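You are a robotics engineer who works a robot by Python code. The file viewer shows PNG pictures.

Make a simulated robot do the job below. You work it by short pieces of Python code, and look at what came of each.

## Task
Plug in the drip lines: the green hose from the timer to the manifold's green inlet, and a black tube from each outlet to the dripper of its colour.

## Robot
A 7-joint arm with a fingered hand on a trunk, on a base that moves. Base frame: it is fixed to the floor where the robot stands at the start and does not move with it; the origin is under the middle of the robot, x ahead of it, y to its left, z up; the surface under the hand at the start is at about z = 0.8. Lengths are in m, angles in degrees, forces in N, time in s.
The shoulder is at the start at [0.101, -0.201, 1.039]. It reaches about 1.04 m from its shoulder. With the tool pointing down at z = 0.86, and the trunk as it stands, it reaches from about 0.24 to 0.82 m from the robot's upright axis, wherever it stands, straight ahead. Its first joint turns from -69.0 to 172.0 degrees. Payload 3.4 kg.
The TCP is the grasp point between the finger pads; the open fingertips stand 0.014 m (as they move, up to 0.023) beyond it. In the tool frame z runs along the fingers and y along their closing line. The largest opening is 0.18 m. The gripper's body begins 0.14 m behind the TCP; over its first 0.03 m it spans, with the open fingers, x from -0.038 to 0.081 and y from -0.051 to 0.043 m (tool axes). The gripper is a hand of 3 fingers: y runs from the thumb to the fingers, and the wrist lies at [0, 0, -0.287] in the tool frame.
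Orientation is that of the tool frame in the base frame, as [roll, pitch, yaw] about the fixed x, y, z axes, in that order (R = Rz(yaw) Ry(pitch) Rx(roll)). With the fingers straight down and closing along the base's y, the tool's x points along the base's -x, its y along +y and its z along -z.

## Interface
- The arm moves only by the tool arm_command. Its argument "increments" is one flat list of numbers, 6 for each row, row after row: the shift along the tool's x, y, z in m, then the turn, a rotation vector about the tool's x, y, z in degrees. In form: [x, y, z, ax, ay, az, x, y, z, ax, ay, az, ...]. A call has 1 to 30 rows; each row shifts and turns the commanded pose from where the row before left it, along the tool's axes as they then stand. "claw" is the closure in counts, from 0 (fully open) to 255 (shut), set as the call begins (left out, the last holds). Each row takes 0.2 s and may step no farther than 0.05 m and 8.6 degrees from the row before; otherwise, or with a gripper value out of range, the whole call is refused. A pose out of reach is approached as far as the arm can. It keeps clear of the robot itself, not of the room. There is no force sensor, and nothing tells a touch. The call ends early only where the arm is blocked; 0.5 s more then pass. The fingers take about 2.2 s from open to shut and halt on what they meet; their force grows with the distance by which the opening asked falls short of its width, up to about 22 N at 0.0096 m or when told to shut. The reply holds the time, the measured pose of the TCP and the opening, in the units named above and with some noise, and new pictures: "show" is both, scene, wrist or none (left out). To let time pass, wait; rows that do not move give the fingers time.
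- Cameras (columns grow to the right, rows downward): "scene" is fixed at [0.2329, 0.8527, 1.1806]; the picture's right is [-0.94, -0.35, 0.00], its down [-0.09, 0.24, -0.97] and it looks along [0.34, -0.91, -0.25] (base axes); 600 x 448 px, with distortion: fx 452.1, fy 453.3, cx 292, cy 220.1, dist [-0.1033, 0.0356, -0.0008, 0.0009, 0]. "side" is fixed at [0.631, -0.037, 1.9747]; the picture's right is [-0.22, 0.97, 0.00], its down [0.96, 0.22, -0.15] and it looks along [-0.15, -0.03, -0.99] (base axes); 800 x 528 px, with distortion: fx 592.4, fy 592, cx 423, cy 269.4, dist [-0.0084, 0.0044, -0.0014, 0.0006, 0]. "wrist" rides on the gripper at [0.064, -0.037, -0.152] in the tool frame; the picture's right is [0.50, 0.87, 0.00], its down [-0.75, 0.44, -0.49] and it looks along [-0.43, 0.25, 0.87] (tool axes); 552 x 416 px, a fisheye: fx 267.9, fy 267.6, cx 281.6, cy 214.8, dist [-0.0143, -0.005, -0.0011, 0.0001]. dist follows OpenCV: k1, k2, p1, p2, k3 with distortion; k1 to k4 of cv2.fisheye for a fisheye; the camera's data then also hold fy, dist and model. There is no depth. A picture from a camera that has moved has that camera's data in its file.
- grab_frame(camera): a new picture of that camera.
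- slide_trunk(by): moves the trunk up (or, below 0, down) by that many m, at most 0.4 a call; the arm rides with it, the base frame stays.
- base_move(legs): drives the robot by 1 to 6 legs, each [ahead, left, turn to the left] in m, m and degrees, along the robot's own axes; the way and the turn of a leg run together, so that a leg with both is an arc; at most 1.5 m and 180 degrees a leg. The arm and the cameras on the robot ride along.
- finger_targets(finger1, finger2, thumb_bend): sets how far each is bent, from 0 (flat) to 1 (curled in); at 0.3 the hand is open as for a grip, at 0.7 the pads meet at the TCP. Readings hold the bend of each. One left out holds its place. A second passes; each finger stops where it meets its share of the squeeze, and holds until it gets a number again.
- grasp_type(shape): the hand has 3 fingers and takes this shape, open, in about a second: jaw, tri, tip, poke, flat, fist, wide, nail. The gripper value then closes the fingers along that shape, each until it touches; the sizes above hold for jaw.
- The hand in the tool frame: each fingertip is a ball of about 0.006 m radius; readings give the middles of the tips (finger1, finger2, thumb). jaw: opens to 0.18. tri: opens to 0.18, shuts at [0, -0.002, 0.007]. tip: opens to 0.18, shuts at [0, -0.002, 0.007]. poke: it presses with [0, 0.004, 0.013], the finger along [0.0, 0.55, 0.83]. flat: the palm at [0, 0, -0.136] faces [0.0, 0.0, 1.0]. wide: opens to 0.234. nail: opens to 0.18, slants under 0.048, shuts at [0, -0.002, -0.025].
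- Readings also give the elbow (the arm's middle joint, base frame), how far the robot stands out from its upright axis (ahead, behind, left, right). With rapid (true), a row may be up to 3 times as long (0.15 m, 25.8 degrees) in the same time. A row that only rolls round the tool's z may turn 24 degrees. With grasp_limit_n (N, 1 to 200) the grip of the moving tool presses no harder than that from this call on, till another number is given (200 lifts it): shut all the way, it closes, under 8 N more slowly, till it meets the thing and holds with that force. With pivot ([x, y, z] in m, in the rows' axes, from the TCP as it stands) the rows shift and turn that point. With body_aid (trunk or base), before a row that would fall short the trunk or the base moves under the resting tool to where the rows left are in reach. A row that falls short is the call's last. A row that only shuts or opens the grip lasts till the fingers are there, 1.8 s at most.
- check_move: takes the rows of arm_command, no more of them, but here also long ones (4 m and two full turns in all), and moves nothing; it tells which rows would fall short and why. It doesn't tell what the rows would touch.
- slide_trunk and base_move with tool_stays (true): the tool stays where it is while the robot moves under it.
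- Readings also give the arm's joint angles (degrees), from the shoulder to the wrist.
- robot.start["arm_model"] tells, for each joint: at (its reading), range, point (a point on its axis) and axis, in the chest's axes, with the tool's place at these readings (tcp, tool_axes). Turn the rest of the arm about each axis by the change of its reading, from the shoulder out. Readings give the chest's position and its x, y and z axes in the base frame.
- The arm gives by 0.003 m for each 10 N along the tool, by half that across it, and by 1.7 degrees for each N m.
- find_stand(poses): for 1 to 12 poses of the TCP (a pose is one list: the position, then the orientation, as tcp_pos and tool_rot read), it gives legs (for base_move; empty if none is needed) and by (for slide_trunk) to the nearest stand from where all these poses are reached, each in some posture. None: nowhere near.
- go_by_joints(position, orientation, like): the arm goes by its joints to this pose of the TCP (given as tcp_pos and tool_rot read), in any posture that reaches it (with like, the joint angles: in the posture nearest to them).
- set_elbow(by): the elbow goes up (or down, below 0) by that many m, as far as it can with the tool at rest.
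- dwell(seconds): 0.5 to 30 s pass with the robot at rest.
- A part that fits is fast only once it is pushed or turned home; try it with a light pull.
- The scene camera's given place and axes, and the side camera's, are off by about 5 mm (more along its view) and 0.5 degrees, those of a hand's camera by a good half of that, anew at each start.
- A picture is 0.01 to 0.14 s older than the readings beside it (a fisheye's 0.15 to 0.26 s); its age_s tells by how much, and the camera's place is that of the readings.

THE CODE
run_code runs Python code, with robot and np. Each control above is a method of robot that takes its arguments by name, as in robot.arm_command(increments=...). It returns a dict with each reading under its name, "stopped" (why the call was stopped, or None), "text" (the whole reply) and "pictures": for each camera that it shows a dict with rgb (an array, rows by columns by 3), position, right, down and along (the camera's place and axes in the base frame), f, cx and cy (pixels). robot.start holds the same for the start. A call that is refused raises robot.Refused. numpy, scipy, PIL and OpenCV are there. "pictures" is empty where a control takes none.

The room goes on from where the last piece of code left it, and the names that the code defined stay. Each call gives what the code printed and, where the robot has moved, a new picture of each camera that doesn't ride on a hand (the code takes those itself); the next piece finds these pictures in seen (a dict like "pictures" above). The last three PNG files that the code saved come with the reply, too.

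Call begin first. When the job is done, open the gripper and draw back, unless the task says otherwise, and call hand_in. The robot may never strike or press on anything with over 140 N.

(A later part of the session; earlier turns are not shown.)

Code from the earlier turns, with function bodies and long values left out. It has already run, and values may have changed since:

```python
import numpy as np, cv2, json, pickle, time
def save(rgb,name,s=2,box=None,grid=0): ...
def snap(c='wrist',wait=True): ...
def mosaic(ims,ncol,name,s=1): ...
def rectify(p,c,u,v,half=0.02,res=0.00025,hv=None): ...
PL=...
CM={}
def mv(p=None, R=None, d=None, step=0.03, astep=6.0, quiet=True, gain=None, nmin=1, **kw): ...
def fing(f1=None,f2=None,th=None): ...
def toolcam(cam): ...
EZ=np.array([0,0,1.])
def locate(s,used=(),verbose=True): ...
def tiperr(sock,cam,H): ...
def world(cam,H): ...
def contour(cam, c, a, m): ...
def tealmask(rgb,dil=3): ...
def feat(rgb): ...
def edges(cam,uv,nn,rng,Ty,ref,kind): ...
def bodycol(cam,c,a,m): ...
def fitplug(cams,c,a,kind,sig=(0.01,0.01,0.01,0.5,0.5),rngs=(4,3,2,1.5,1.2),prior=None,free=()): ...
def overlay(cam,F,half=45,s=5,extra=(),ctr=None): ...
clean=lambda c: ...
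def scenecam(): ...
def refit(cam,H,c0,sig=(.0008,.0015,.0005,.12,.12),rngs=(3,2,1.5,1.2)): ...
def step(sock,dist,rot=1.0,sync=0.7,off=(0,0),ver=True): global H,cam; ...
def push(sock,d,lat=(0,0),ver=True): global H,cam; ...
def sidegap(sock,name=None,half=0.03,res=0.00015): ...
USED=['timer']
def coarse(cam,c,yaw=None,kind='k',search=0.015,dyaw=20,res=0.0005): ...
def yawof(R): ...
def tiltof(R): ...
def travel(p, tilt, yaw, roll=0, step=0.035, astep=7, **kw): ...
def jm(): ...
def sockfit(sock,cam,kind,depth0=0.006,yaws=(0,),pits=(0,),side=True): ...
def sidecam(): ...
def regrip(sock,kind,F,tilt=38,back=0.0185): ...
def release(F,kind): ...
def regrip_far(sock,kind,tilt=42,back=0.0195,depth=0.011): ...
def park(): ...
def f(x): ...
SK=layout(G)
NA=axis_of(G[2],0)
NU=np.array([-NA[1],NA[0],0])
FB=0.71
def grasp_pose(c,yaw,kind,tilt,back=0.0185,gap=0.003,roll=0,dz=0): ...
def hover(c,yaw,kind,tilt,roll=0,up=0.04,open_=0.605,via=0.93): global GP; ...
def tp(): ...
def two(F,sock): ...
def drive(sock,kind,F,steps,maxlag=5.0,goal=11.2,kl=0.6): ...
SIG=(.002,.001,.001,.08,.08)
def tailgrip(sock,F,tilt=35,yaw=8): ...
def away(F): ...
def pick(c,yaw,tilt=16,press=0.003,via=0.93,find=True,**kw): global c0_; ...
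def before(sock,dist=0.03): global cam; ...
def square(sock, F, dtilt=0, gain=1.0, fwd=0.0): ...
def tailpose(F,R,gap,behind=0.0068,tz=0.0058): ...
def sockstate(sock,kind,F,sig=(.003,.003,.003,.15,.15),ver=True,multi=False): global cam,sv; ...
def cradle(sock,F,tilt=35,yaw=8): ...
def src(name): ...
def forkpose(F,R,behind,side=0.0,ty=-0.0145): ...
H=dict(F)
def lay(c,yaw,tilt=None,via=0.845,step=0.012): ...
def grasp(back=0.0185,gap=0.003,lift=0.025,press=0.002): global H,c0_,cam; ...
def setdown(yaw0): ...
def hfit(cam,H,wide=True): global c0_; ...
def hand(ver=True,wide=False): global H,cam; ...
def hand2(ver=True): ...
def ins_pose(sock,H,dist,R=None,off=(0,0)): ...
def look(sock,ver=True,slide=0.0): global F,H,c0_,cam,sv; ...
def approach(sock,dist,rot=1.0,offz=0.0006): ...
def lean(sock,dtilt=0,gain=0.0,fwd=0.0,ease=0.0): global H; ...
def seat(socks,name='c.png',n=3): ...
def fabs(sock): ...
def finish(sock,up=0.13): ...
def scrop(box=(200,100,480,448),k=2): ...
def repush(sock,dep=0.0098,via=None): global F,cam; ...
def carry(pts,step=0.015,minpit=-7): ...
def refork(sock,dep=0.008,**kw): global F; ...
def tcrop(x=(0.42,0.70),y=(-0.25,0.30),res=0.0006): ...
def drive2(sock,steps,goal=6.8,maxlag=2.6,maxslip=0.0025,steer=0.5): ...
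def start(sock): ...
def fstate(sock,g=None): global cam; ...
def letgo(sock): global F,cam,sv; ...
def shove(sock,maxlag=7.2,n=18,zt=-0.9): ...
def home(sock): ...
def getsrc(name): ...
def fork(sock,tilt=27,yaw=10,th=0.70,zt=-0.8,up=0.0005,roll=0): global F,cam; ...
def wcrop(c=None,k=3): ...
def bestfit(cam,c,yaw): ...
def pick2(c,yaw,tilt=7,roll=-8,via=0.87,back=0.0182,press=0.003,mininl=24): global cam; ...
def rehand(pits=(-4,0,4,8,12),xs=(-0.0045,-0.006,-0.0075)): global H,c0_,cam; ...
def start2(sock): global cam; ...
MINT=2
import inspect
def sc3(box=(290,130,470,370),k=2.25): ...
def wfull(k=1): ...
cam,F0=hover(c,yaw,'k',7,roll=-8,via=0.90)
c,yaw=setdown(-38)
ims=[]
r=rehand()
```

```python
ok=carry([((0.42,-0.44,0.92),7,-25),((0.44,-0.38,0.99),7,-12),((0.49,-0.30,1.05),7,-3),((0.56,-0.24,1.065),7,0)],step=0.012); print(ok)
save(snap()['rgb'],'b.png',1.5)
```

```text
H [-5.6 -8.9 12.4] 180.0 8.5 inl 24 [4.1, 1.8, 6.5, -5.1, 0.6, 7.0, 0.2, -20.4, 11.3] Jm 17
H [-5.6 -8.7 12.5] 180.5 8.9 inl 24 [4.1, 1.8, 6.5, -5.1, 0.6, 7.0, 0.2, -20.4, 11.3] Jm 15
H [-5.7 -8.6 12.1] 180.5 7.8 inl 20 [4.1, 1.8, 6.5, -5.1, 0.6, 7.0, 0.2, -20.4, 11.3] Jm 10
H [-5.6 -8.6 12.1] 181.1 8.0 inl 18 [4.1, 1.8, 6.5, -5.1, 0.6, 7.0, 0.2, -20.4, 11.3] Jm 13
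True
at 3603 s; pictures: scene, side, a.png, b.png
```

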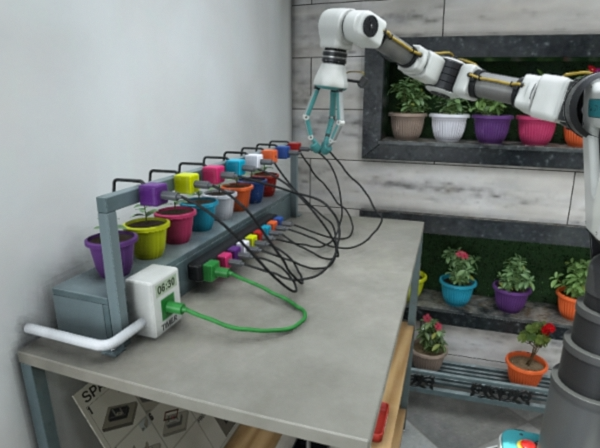

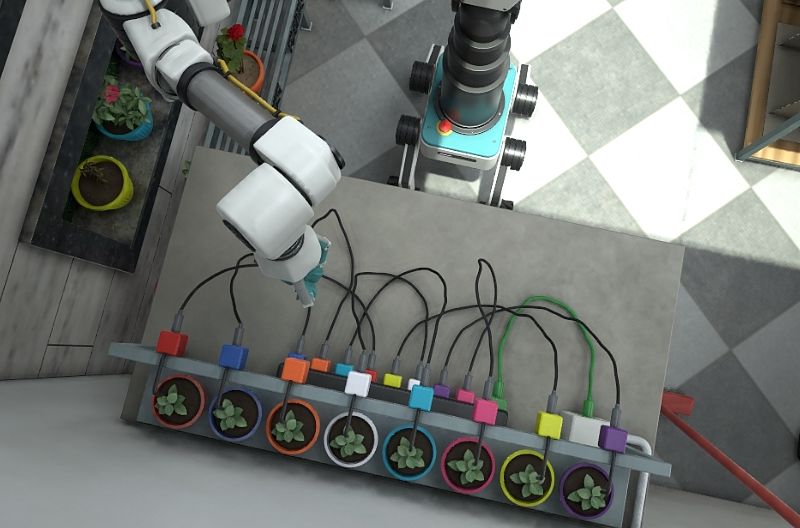

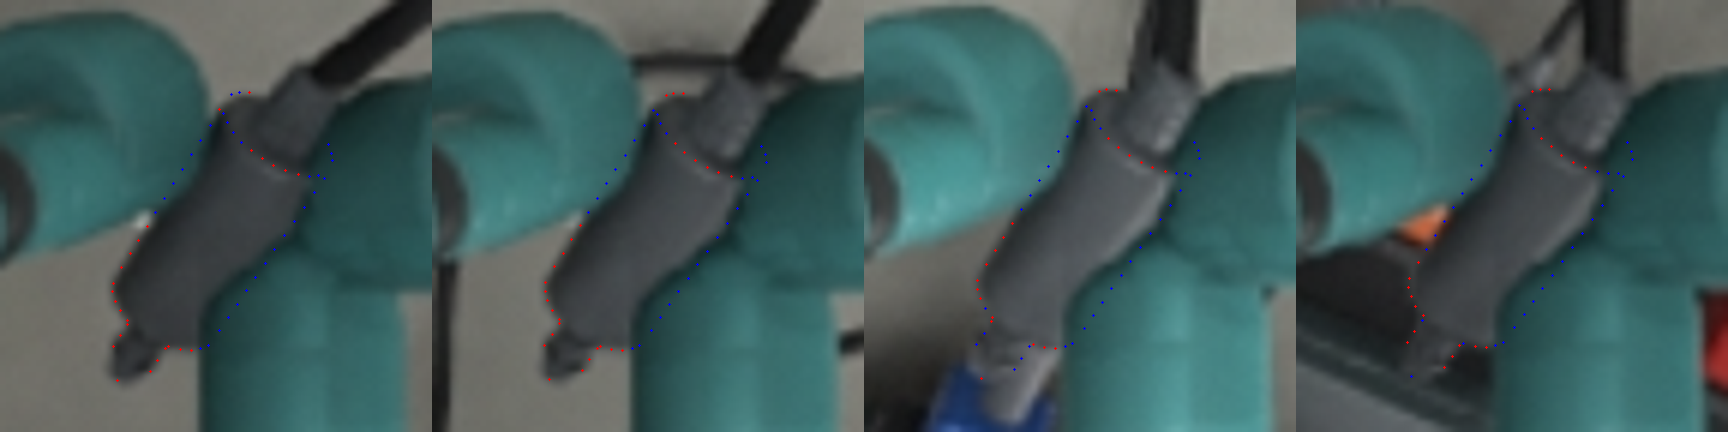

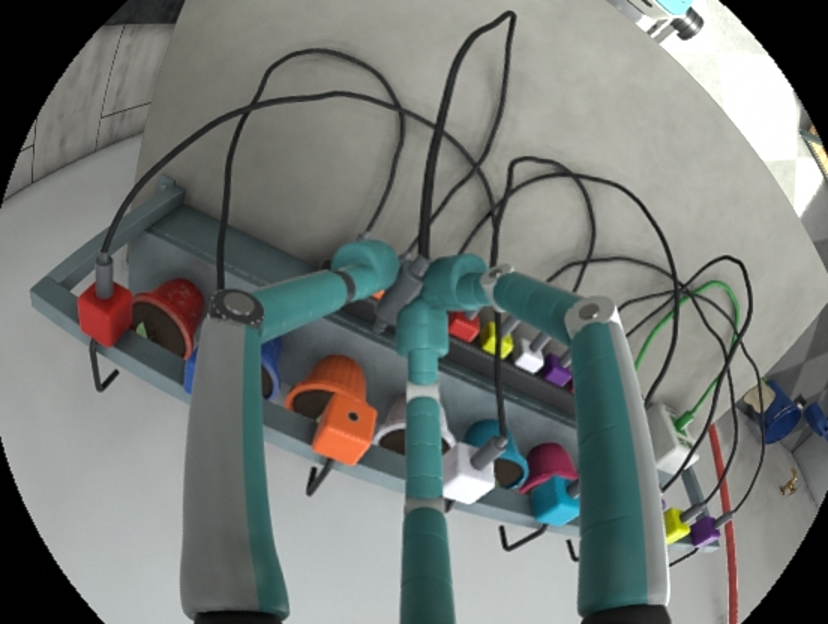

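```python
print(MINT,USED); sock='d_orange'; MINT=3
ok=carry([((0.598,-0.226,1.058),7,0)],step=0.012)
im=before(sock); print(CM['p'],tiltof(CM['R']))
save(im,'a.png',1); save(overlay(cam,world(cam,H),60,5,extra=[SK[sock]]),'b.png',1.2)
```

```text
2 ['timer', 'm_green', 'd_purple', 'm_purple', 'd_yellow', 'm_yellow', 'm_pink', 'd_pink', 'm_white', 'd_cyan', 'm_cyan', 'm_red', 'd_white', 'm_orange', 'm_blue', 'd_blue', 'd_red']
H [-5.4 -7.7 12.1] 183.0 9.8 inl 19 [4.1, 1.8, 6.5, -5.1, 0.6, 7.0, 0.2, -20.4, 11.3] Jm 14
H [-5.3 -7.7 12.1] 183.0 9.8 inl 20 [4.1, 1.8, 6.5, -5.1, 0.6, 7.0, 0.2, -20.4, 11.3] Jm 14
H [-5.3 -8.5 12.1] 181.3 9.9 inl 20 [4.1, 1.8, 6.5, -5.1, 0.6, 7.0, 0.2, -20.4, 11.3] Jm 17
before (array([-29.7509,  -0.8987,   0.4014]), array([ 1.4582, -0.0405])) 1
[ 0.6179 -0.2223  1.0453] 9.880042666290418
at 3608 s; pictures: scene, side, a.png, b.png
```

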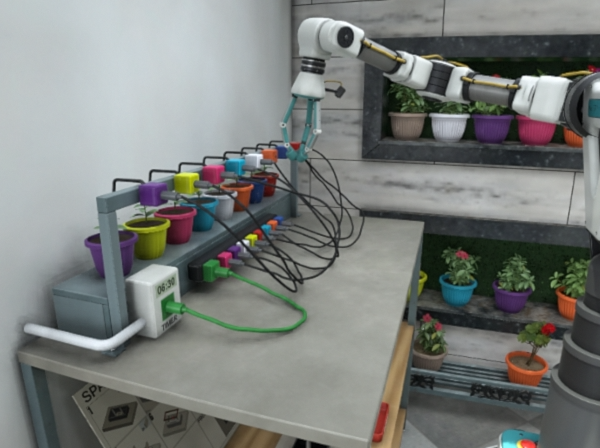

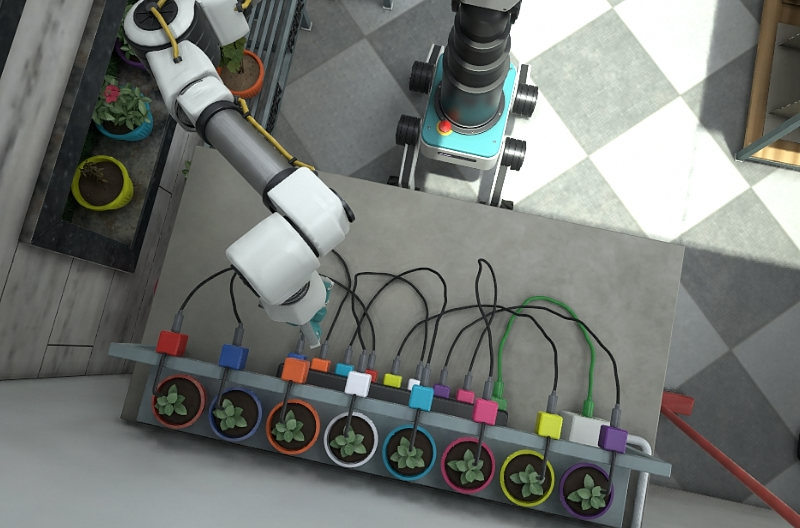

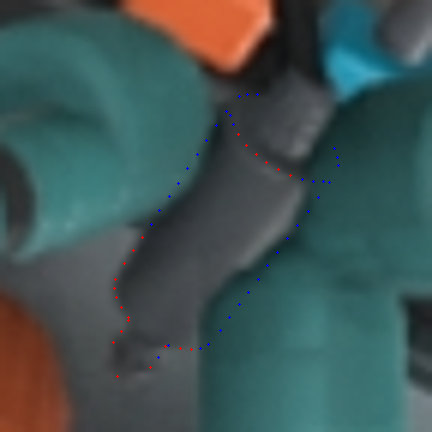

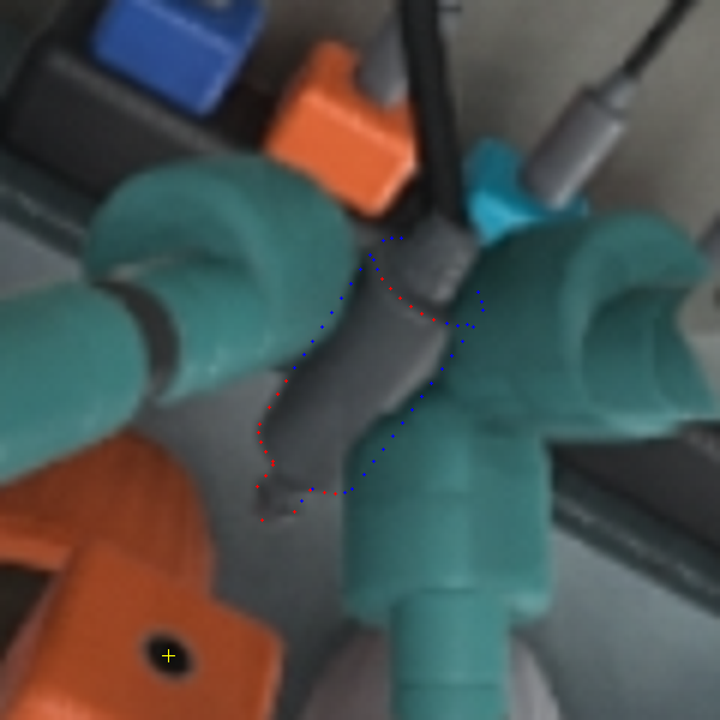

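```python
start2(sock)
```

```text
H [-5.4 -8.5 12. ] 181.8 9.4 inl 19 [4.1, 1.8, 6.5, -5.1, 0.6, 7.0, 0.2, -20.4, 11.3] Jm 17
H [-5.2 -8.8 11.9] 180.5 10.1 inl 20 [4.1, 1.8, 6.5, -5.1, 0.6, 7.0, 0.2, -20.4, 11.3] Jm 17
before (array([-29.7475,   0.8614,  -0.9158]), array([ 1.757 , -0.6575])) 1
0.02 [-0.3 -0.2 -0.4] n 1 [-5.2 -8.6 11.9] 181.1 10.4 inl 19
0.014 [-0.2  0.3  0. ] n 1 [-5.2 -8.2 11.9] 183.1 10.4 inl 18
0.01 [-0.1 -0.1  0.3] n 1 [-5.3 -8.1 12. ] 183.3 10.3 inl 17
[ 8.   0.2 -0.2]
H [-5.4 -8.2 12. ] 181.9 9.5 inl 19 tip [-1.5  0.6  1. ] ang [-1.6  0.8] lag [ 0.3  0.2 -0.1] n 0 tilt 10
H [-5.4 -8.9 12. ] 180.9 9.5 inl 19 tip [0.5 0.8 0.8] ang [-0.7  0.7] lag [-0.6  0.6 -0.2] n 0 tilt 10
H [-5.3 -9.1 11.8] 181.2 9.6 inl 18 tip [ 3.3 -0.6  0.6] ang [-1.   0.6] lag [ 0.3 -0.4 -0.5] n 0 tilt 10
H [-5.2 -9.4 12. ] 178.4 8.7 inl 17 tip [3.8 0.7 0.4] ang [1.7 1.4] lag [-1.1  0.  -0.7] n 0 tilt 10
H [-4.8 -9.8 12.1] 178.5 10.2 inl 18 tip [5.8 0.1 0.1] ang [ 1.6 -0.1] lag [-0.7 -0.3 -0.1] n 0 tilt 10
H [-4.6 -9.7 12. ] 178.7 10.4 inl 19 tip [ 5.9  0.2 -0.3] ang [ 1.4 -0.3] lag [-1.9 -0.3 -0.3] n 0 tilt 10
H [-4.4 -9.9 11.9] 179.7 8.4 inl 18 tip [ 6.7 -0.6  0.6] ang [0.3 1.6] lag [-2.4 -0.4 -0. ] n 0 tilt 10
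H [-4.2 -9.9 12. ] 177.8 7.0 inl 18 tip [ 7.3 -0.1  0.5] ang [2.3 2.8] lag [-3.  -0.7 -0.5] n 0 tilt 10
[5.8, -0.2, 5.7, -5.3, 1.8, 6.2, -0.1, -20.9, 10.8]
at 3631 s; pictures: scene, side, a.png
```

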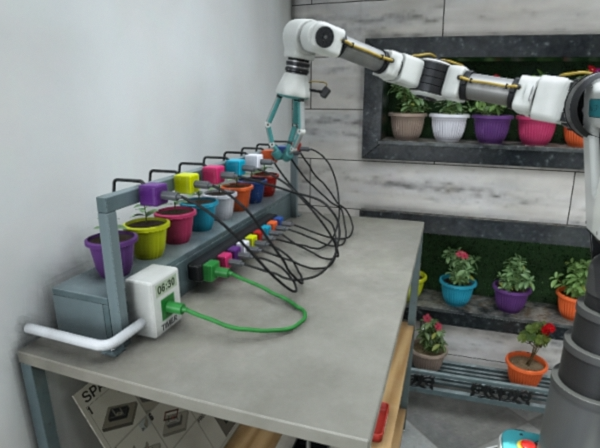

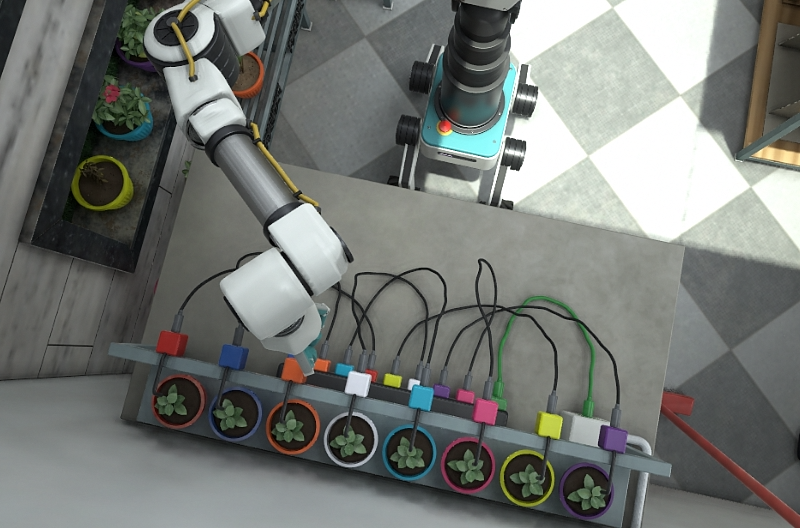

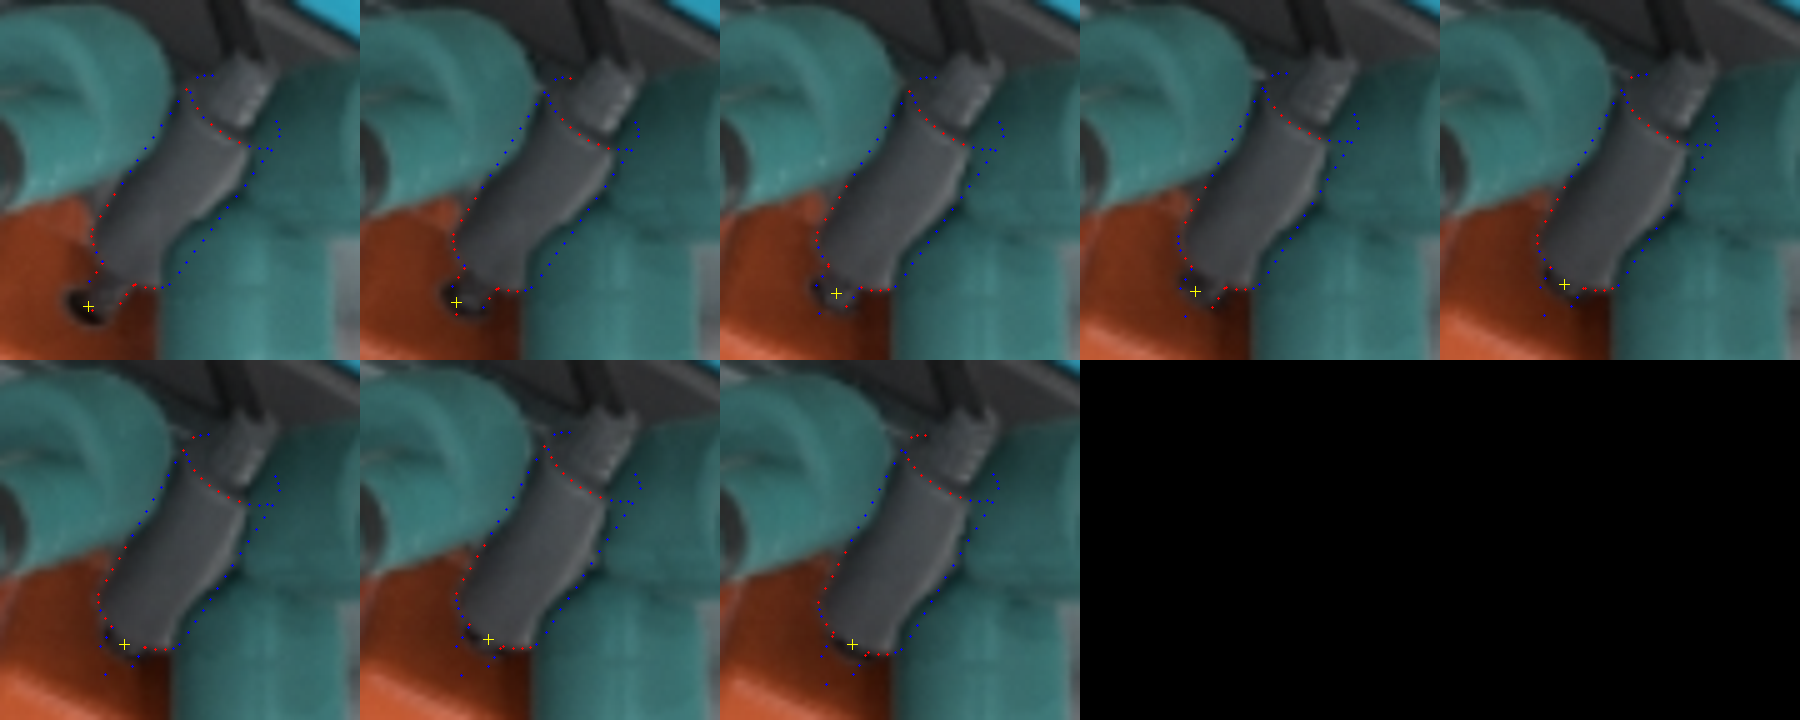

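```python
i0=letgo(sock); ims=fork(sock); mosaic([i0]+ims,3,'c.png',0.8); print(tp())
```

```text
tip [ 7.6  0.8 -0.2] ang [2.6 1.8] inl 33 lag [ 0.2  0.1 -0.4] n 0 fing [[-38, 18, -8], [-24, 13, 1], [-23, -15, -2]]
fork middle [-42.2   4.8   0.3] half 4.5 lag [-1.9  0.9  1.5]
fork middle [-41.7   4.    0.6] half 4.8 lag [-2.4  1.8  2.4]
[13.2, 7.6, 7.5, -4.3, 6.4, 6.8, -0.4, -5.5, 6.0]
at 3649 s; pictures: scene, side, c.png
```

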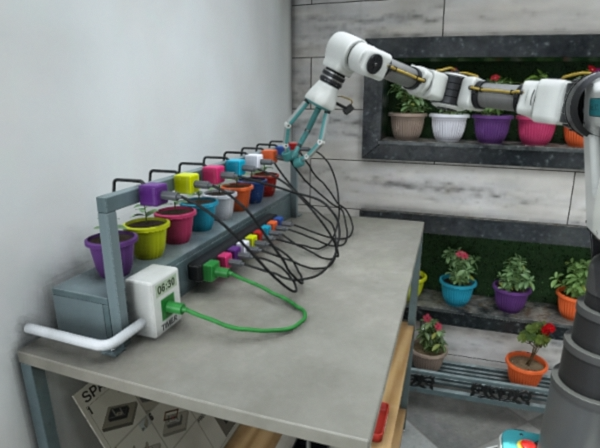

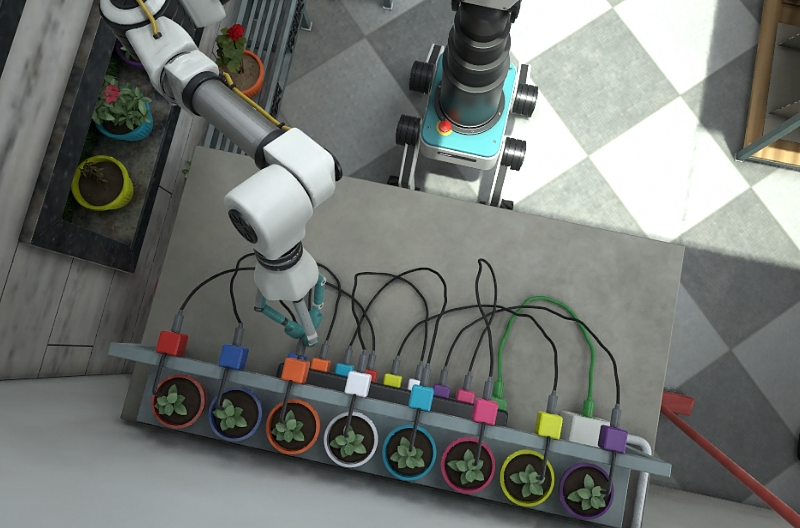

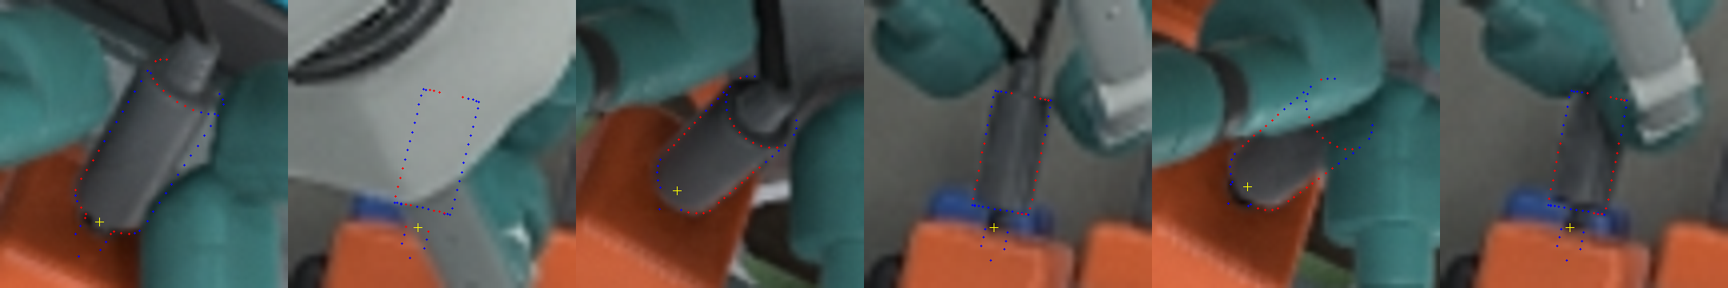

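```python
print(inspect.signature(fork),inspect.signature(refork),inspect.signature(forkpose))
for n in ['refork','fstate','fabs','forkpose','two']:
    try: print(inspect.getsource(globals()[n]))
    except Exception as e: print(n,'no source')
print(fabs(sock))
svs=[sidecam() for i in range(3)]
i1=np.mean([rectify(v,SK[sock]-NA*0.03,-NU,-NA,0.04,0.00015,0.04).astype(float) for v in svs],0)
i1=np.clip(i1*1.3,0,255).astype(np.uint8)
i2=sc3((255,125,325,195),7.7)
mosaic([wcrop(),i1,i2],3,'a.png')
```

```text
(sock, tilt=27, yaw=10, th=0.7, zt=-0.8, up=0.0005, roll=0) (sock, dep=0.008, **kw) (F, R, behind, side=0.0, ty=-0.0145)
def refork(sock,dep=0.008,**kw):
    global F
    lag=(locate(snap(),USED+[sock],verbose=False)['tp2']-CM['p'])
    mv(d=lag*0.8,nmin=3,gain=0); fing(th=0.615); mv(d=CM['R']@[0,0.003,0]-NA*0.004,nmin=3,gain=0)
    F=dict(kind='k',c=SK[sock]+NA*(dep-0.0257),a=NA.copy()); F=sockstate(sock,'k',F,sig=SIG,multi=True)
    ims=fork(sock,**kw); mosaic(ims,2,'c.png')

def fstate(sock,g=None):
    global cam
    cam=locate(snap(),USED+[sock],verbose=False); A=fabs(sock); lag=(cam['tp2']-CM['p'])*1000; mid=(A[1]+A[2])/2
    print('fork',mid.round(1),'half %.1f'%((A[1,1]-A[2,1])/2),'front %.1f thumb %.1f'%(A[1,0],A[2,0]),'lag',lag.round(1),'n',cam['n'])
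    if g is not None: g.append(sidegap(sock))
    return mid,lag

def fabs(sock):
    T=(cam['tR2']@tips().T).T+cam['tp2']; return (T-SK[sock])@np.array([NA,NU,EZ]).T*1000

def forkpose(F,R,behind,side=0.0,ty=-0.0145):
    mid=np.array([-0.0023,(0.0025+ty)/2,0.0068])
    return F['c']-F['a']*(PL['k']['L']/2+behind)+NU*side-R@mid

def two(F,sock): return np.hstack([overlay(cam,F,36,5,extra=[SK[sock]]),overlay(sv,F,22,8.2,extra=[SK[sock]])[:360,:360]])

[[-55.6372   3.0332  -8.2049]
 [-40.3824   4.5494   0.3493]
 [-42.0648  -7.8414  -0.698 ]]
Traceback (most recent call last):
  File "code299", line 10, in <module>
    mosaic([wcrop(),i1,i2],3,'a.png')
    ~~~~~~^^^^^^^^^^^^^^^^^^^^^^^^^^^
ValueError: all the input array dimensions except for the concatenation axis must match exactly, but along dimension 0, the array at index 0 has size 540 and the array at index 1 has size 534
at 3650 s; pictures: scene, side
```

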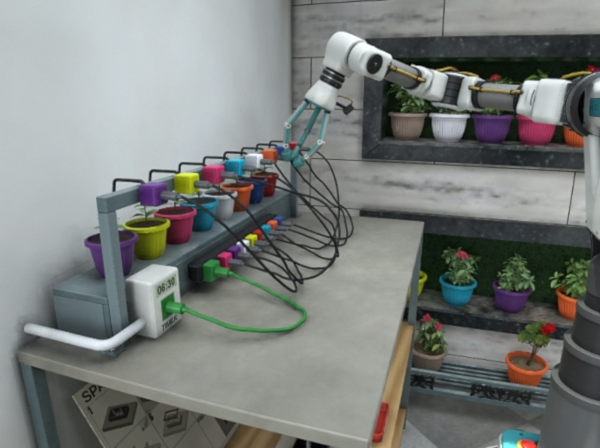

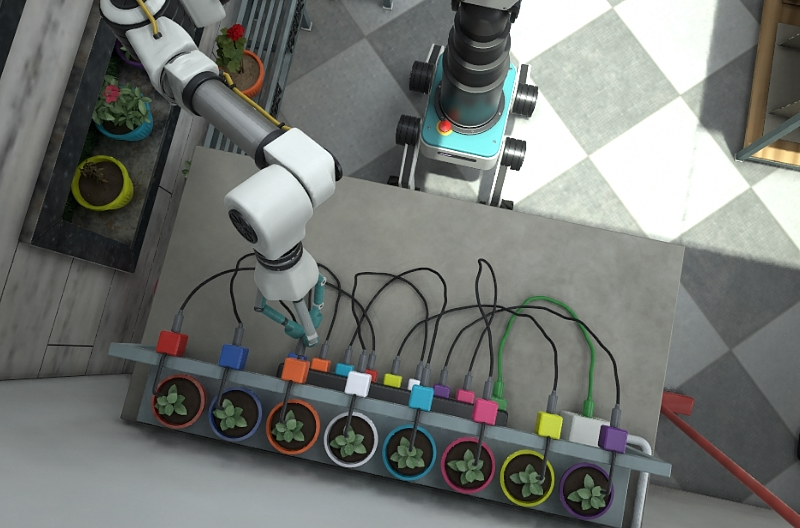

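```python
def closeup(sock,name='a.png'):
    svs=[sidecam() for i in range(3)]
    i1=np.mean([rectify(v,SK[sock]-NA*0.03,-NU,-NA,0.04,0.00015,0.04).astype(float) for v in svs],0)
    i1=np.clip(i1*1.3,0,255).astype(np.uint8)
    i2=sc3((255,125,325,195),7.7)
    mosaic([cv2.resize(x,(540,540)) for x in (wcrop(),i1,i2)],3,name)
closeup(sock); print(tp()); fstate(sock)
```

```text
[13.2, 7.6, 7.5, -4.3, 6.4, 6.8, -0.4, -5.5, 6.0]
fork [-41.5  -0.8  -0.7] half 6.2 front -40.7 thumb -42.3 lag [-2.  -0.6  2. ] n 0
at 3651 s; pictures: scene, side, a.png
```

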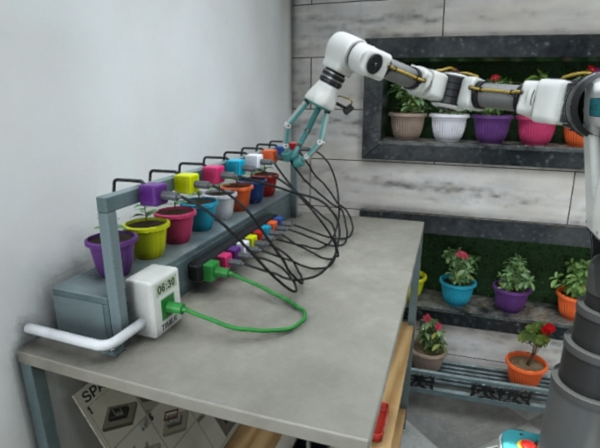

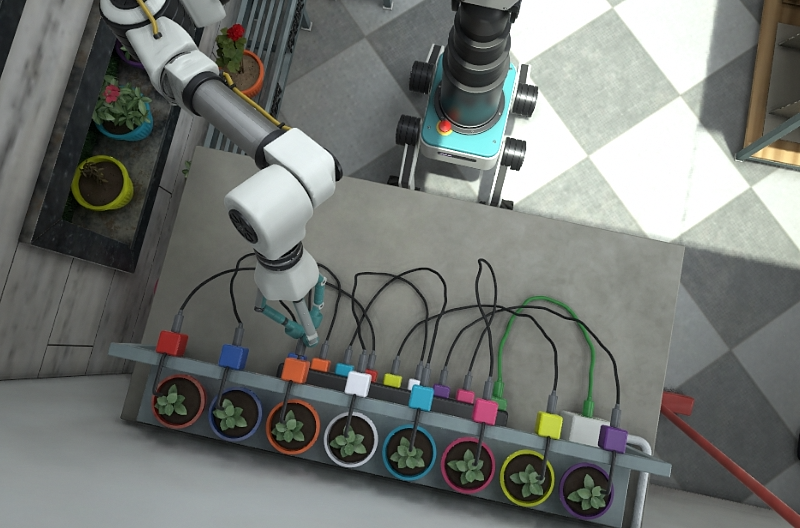

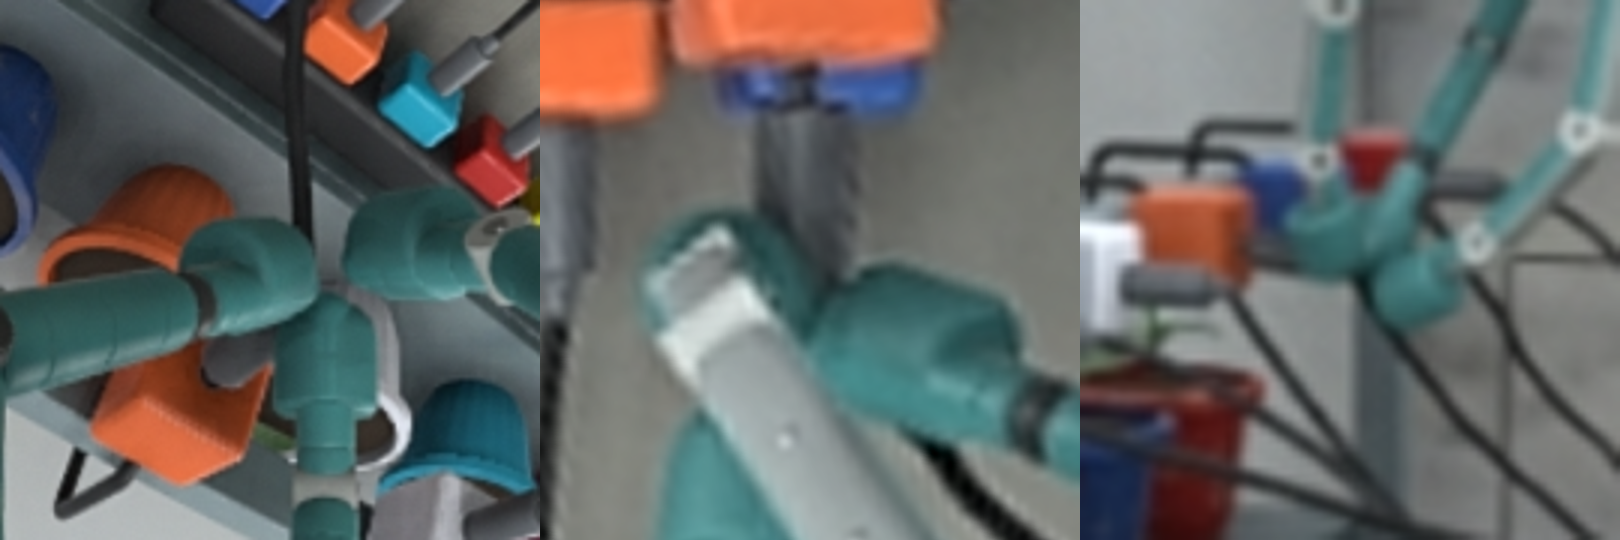

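```python
lag=(locate(snap(),USED+[sock],verbose=False)['tp2']-CM['p'])
mv(d=lag*0.8,nmin=3,gain=0); fing(th=0.615); mv(d=CM['R']@[0,0.004,0],nmin=3,gain=0); fing(FB,FB)
F=dict(kind='k',c=SK[sock]+NA*(0.008-0.0257),a=NA.copy()); F=sockstate(sock,'k',F,sig=SIG,multi=True)
print(F['c'],F['a']); save(two(F,sock),'c.png',1.3); closeup(sock); fstate(sock); print(tp(), fabs(sock).round(1))
```

```text
tip [4.3 1.7 1.6] ang [6.3 7.4] inl 29 lag [0.1 0.3 1.3] n 0 fing [[-27, 9, 2], [-20, 8, 7], [-20, -21, 3]]
[ 0.6601 -0.2294  1.0322] [0.9837 0.1254 0.1288]
fork [-40.5  -9.3   0.3] half 14.3 front -42.6 thumb -38.3 lag [0.1 0.4 1.3] n 0
[5.8, 3.4, 6.6, -2.6, 1.9, 4.2, -0.1, -27.1, 7.3] [[-49.2   5.4  -3.7]
 [-42.6   5.1   2.3]
 [-38.3 -23.6  -1.6]]
at 3659 s; pictures: scene, side, c.png, a.png
```

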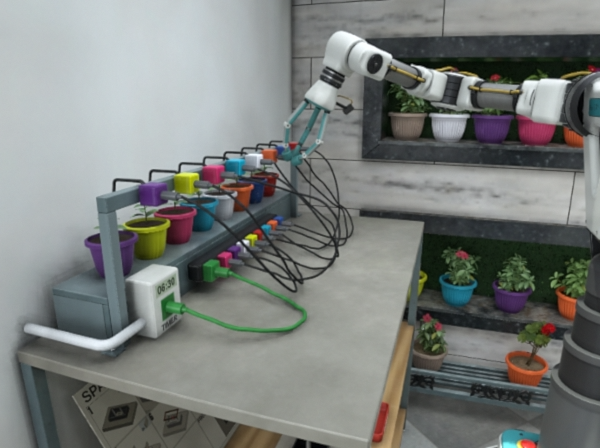

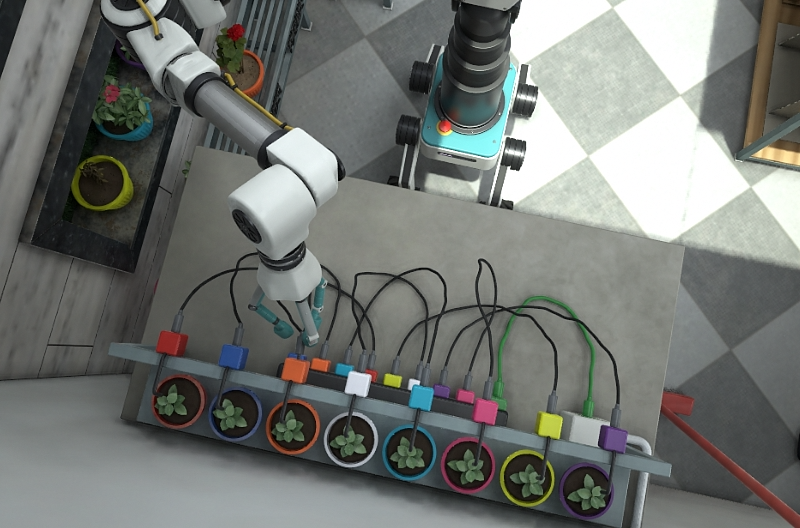

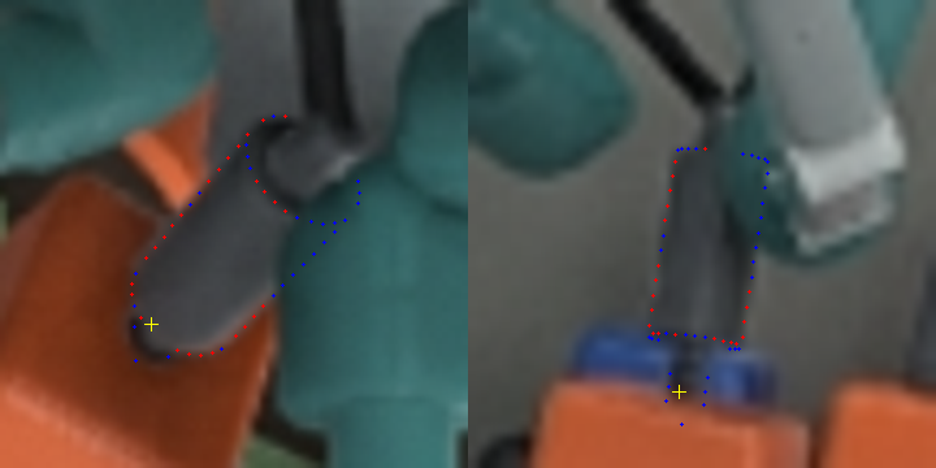

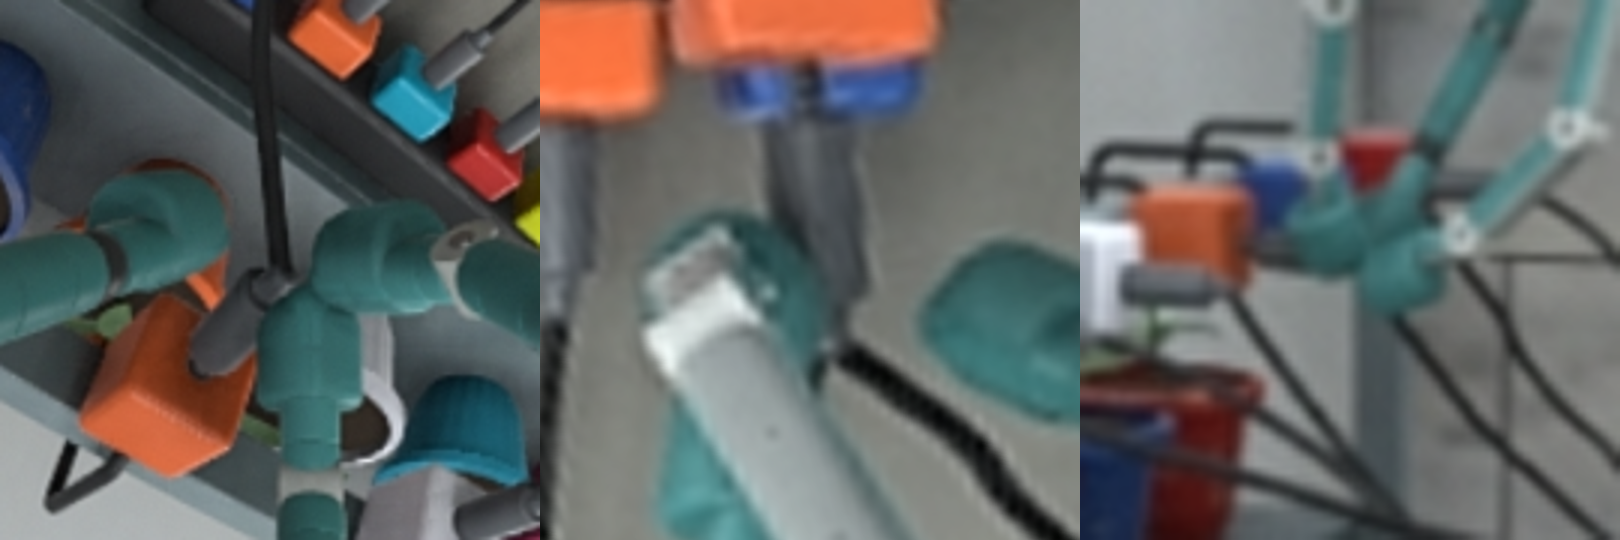

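```python
mv(d=NU*0.004+[0,0,0.0005],nmin=3,gain=0)
F=sockstate(sock,'k',F,sig=SIG,multi=True)
def rel(p): return ((np.array(p)-SK[sock])@np.array([NA,NU,EZ]).T*1000).round(1)
print('shoulder',rel(F['c']-F['a']*PL['k']['L']/2),'tail',rel(F['c']-F['a']*(PL['k']['L']/2+0.008)),PL['k'])
save(two(F,sock),'c.png',1.3); closeup(sock); fstate(sock); print(tp(), fabs(sock).round(1))
```

```text
tip [4.7 1.5 0.7] ang [4.9 7. ] inl 30 lag [ 0.2 -0.   0.3] n 0 fing [[-28, 11, 2], [-17, 11, 6], [-19, -18, 3]]
shoulder [-34.3  -1.8  -4.1] tail [-42.2  -2.5  -5. ] {'R': 0.0068, 'L': 0.0274, 'rb': 0.0027, 'Lb': 0.012, 'rt': 0.0033, 'Lt': 0.008}
fork [-39.   -5.9  -0.3] half 14.2 front -39.6 thumb -38.3 lag [ 0.2 -0.   0.3] n 0
[5.8, 2.1, 5.9, -5.1, 1.1, 5.7, -0.1, -27.1, 7.3] [[-49.3   7.6  -3.5]
 [-39.6   8.3   1.6]
 [-38.3 -20.1  -2.1]]
at 3662 s; pictures: scene, side, c.png, a.png
```

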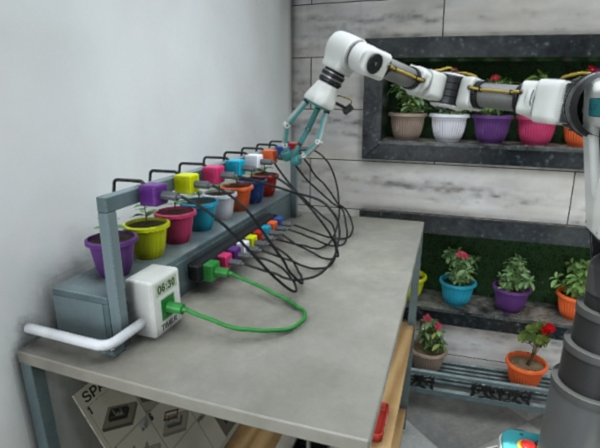

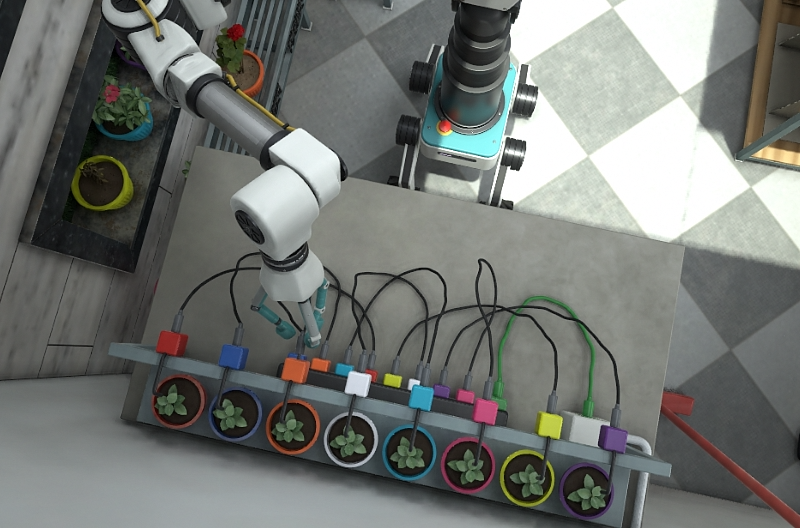

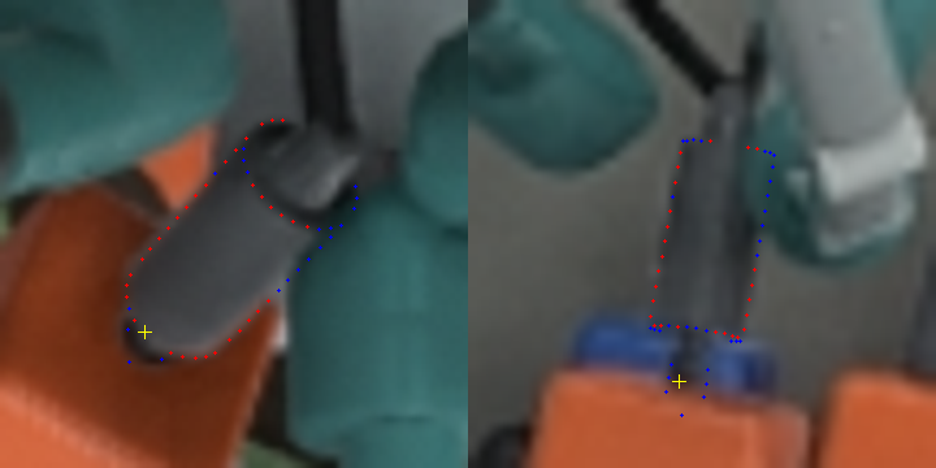

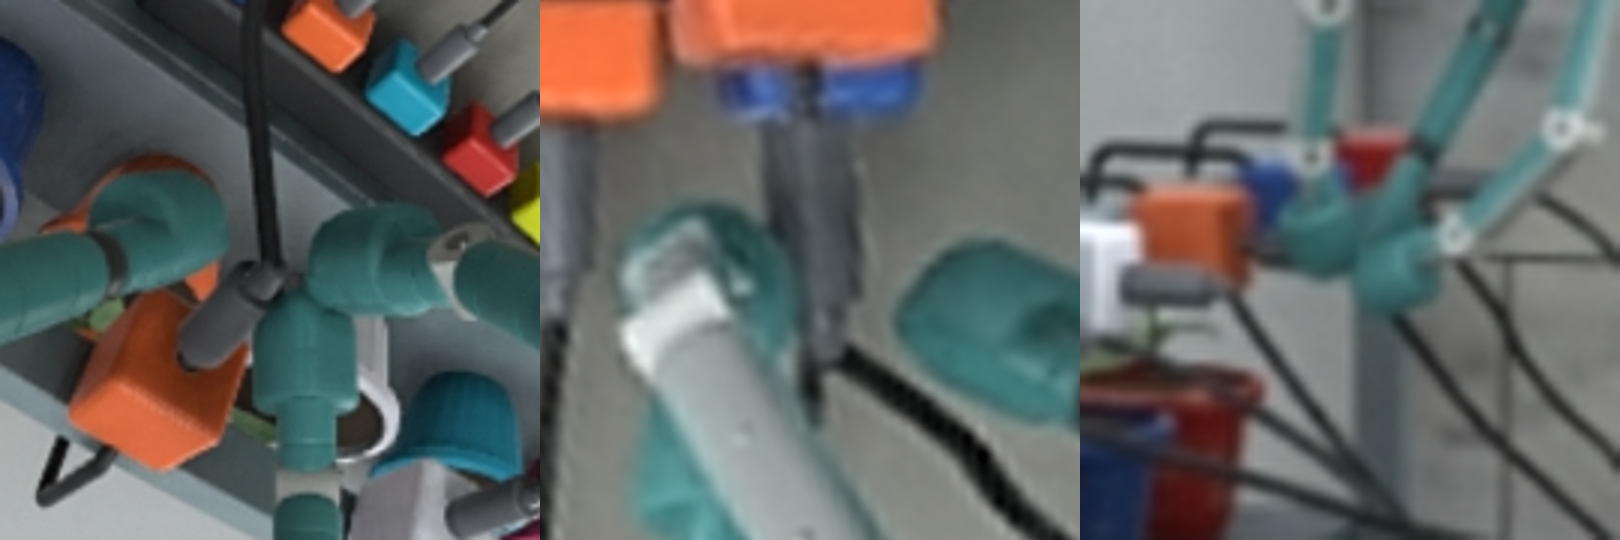

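```python
mv(d=NU*0.003,nmin=2,gain=0); mv(d=NA*0.0008+[0,0,-0.0054],step=0.002,nmin=3,gain=0)
F=sockstate(sock,'k',F,sig=SIG,multi=True)
print('shoulder',rel(F['c']-F['a']*PL['k']['L']/2),'tail',rel(F['c']-F['a']*(PL['k']['L']/2+0.008)))
save(two(F,sock),'c.png',1.3); closeup(sock); fstate(sock); print(tp(), fabs(sock).round(1))
```

```text
tip [ 4.6  1.3 -0.5] ang [4.7 6.9] inl 29 lag [ 0.3 -0.1 -0.5] n 0 fing [[-27, 14, -3], [-17, 13, 1], [-18, -15, -3]]
shoulder [-34.4  -1.9  -5.2] tail [-42.3  -2.5  -6.2]
fork [-38.1  -2.9  -6.4] half 14.2 front -38.8 thumb -37.5 lag [ 0.2 -0.1 -0.4] n 0
[5.8, 2.1, 5.9, -5.1, 1.1, 5.7, -0.1, -27.1, 7.3] [[-48.4  10.5  -9.7]
 [-38.8  11.3  -4.5]
 [-37.5 -17.2  -8.2]]
at 3665 s; pictures: scene, side, c.png, a.png
```

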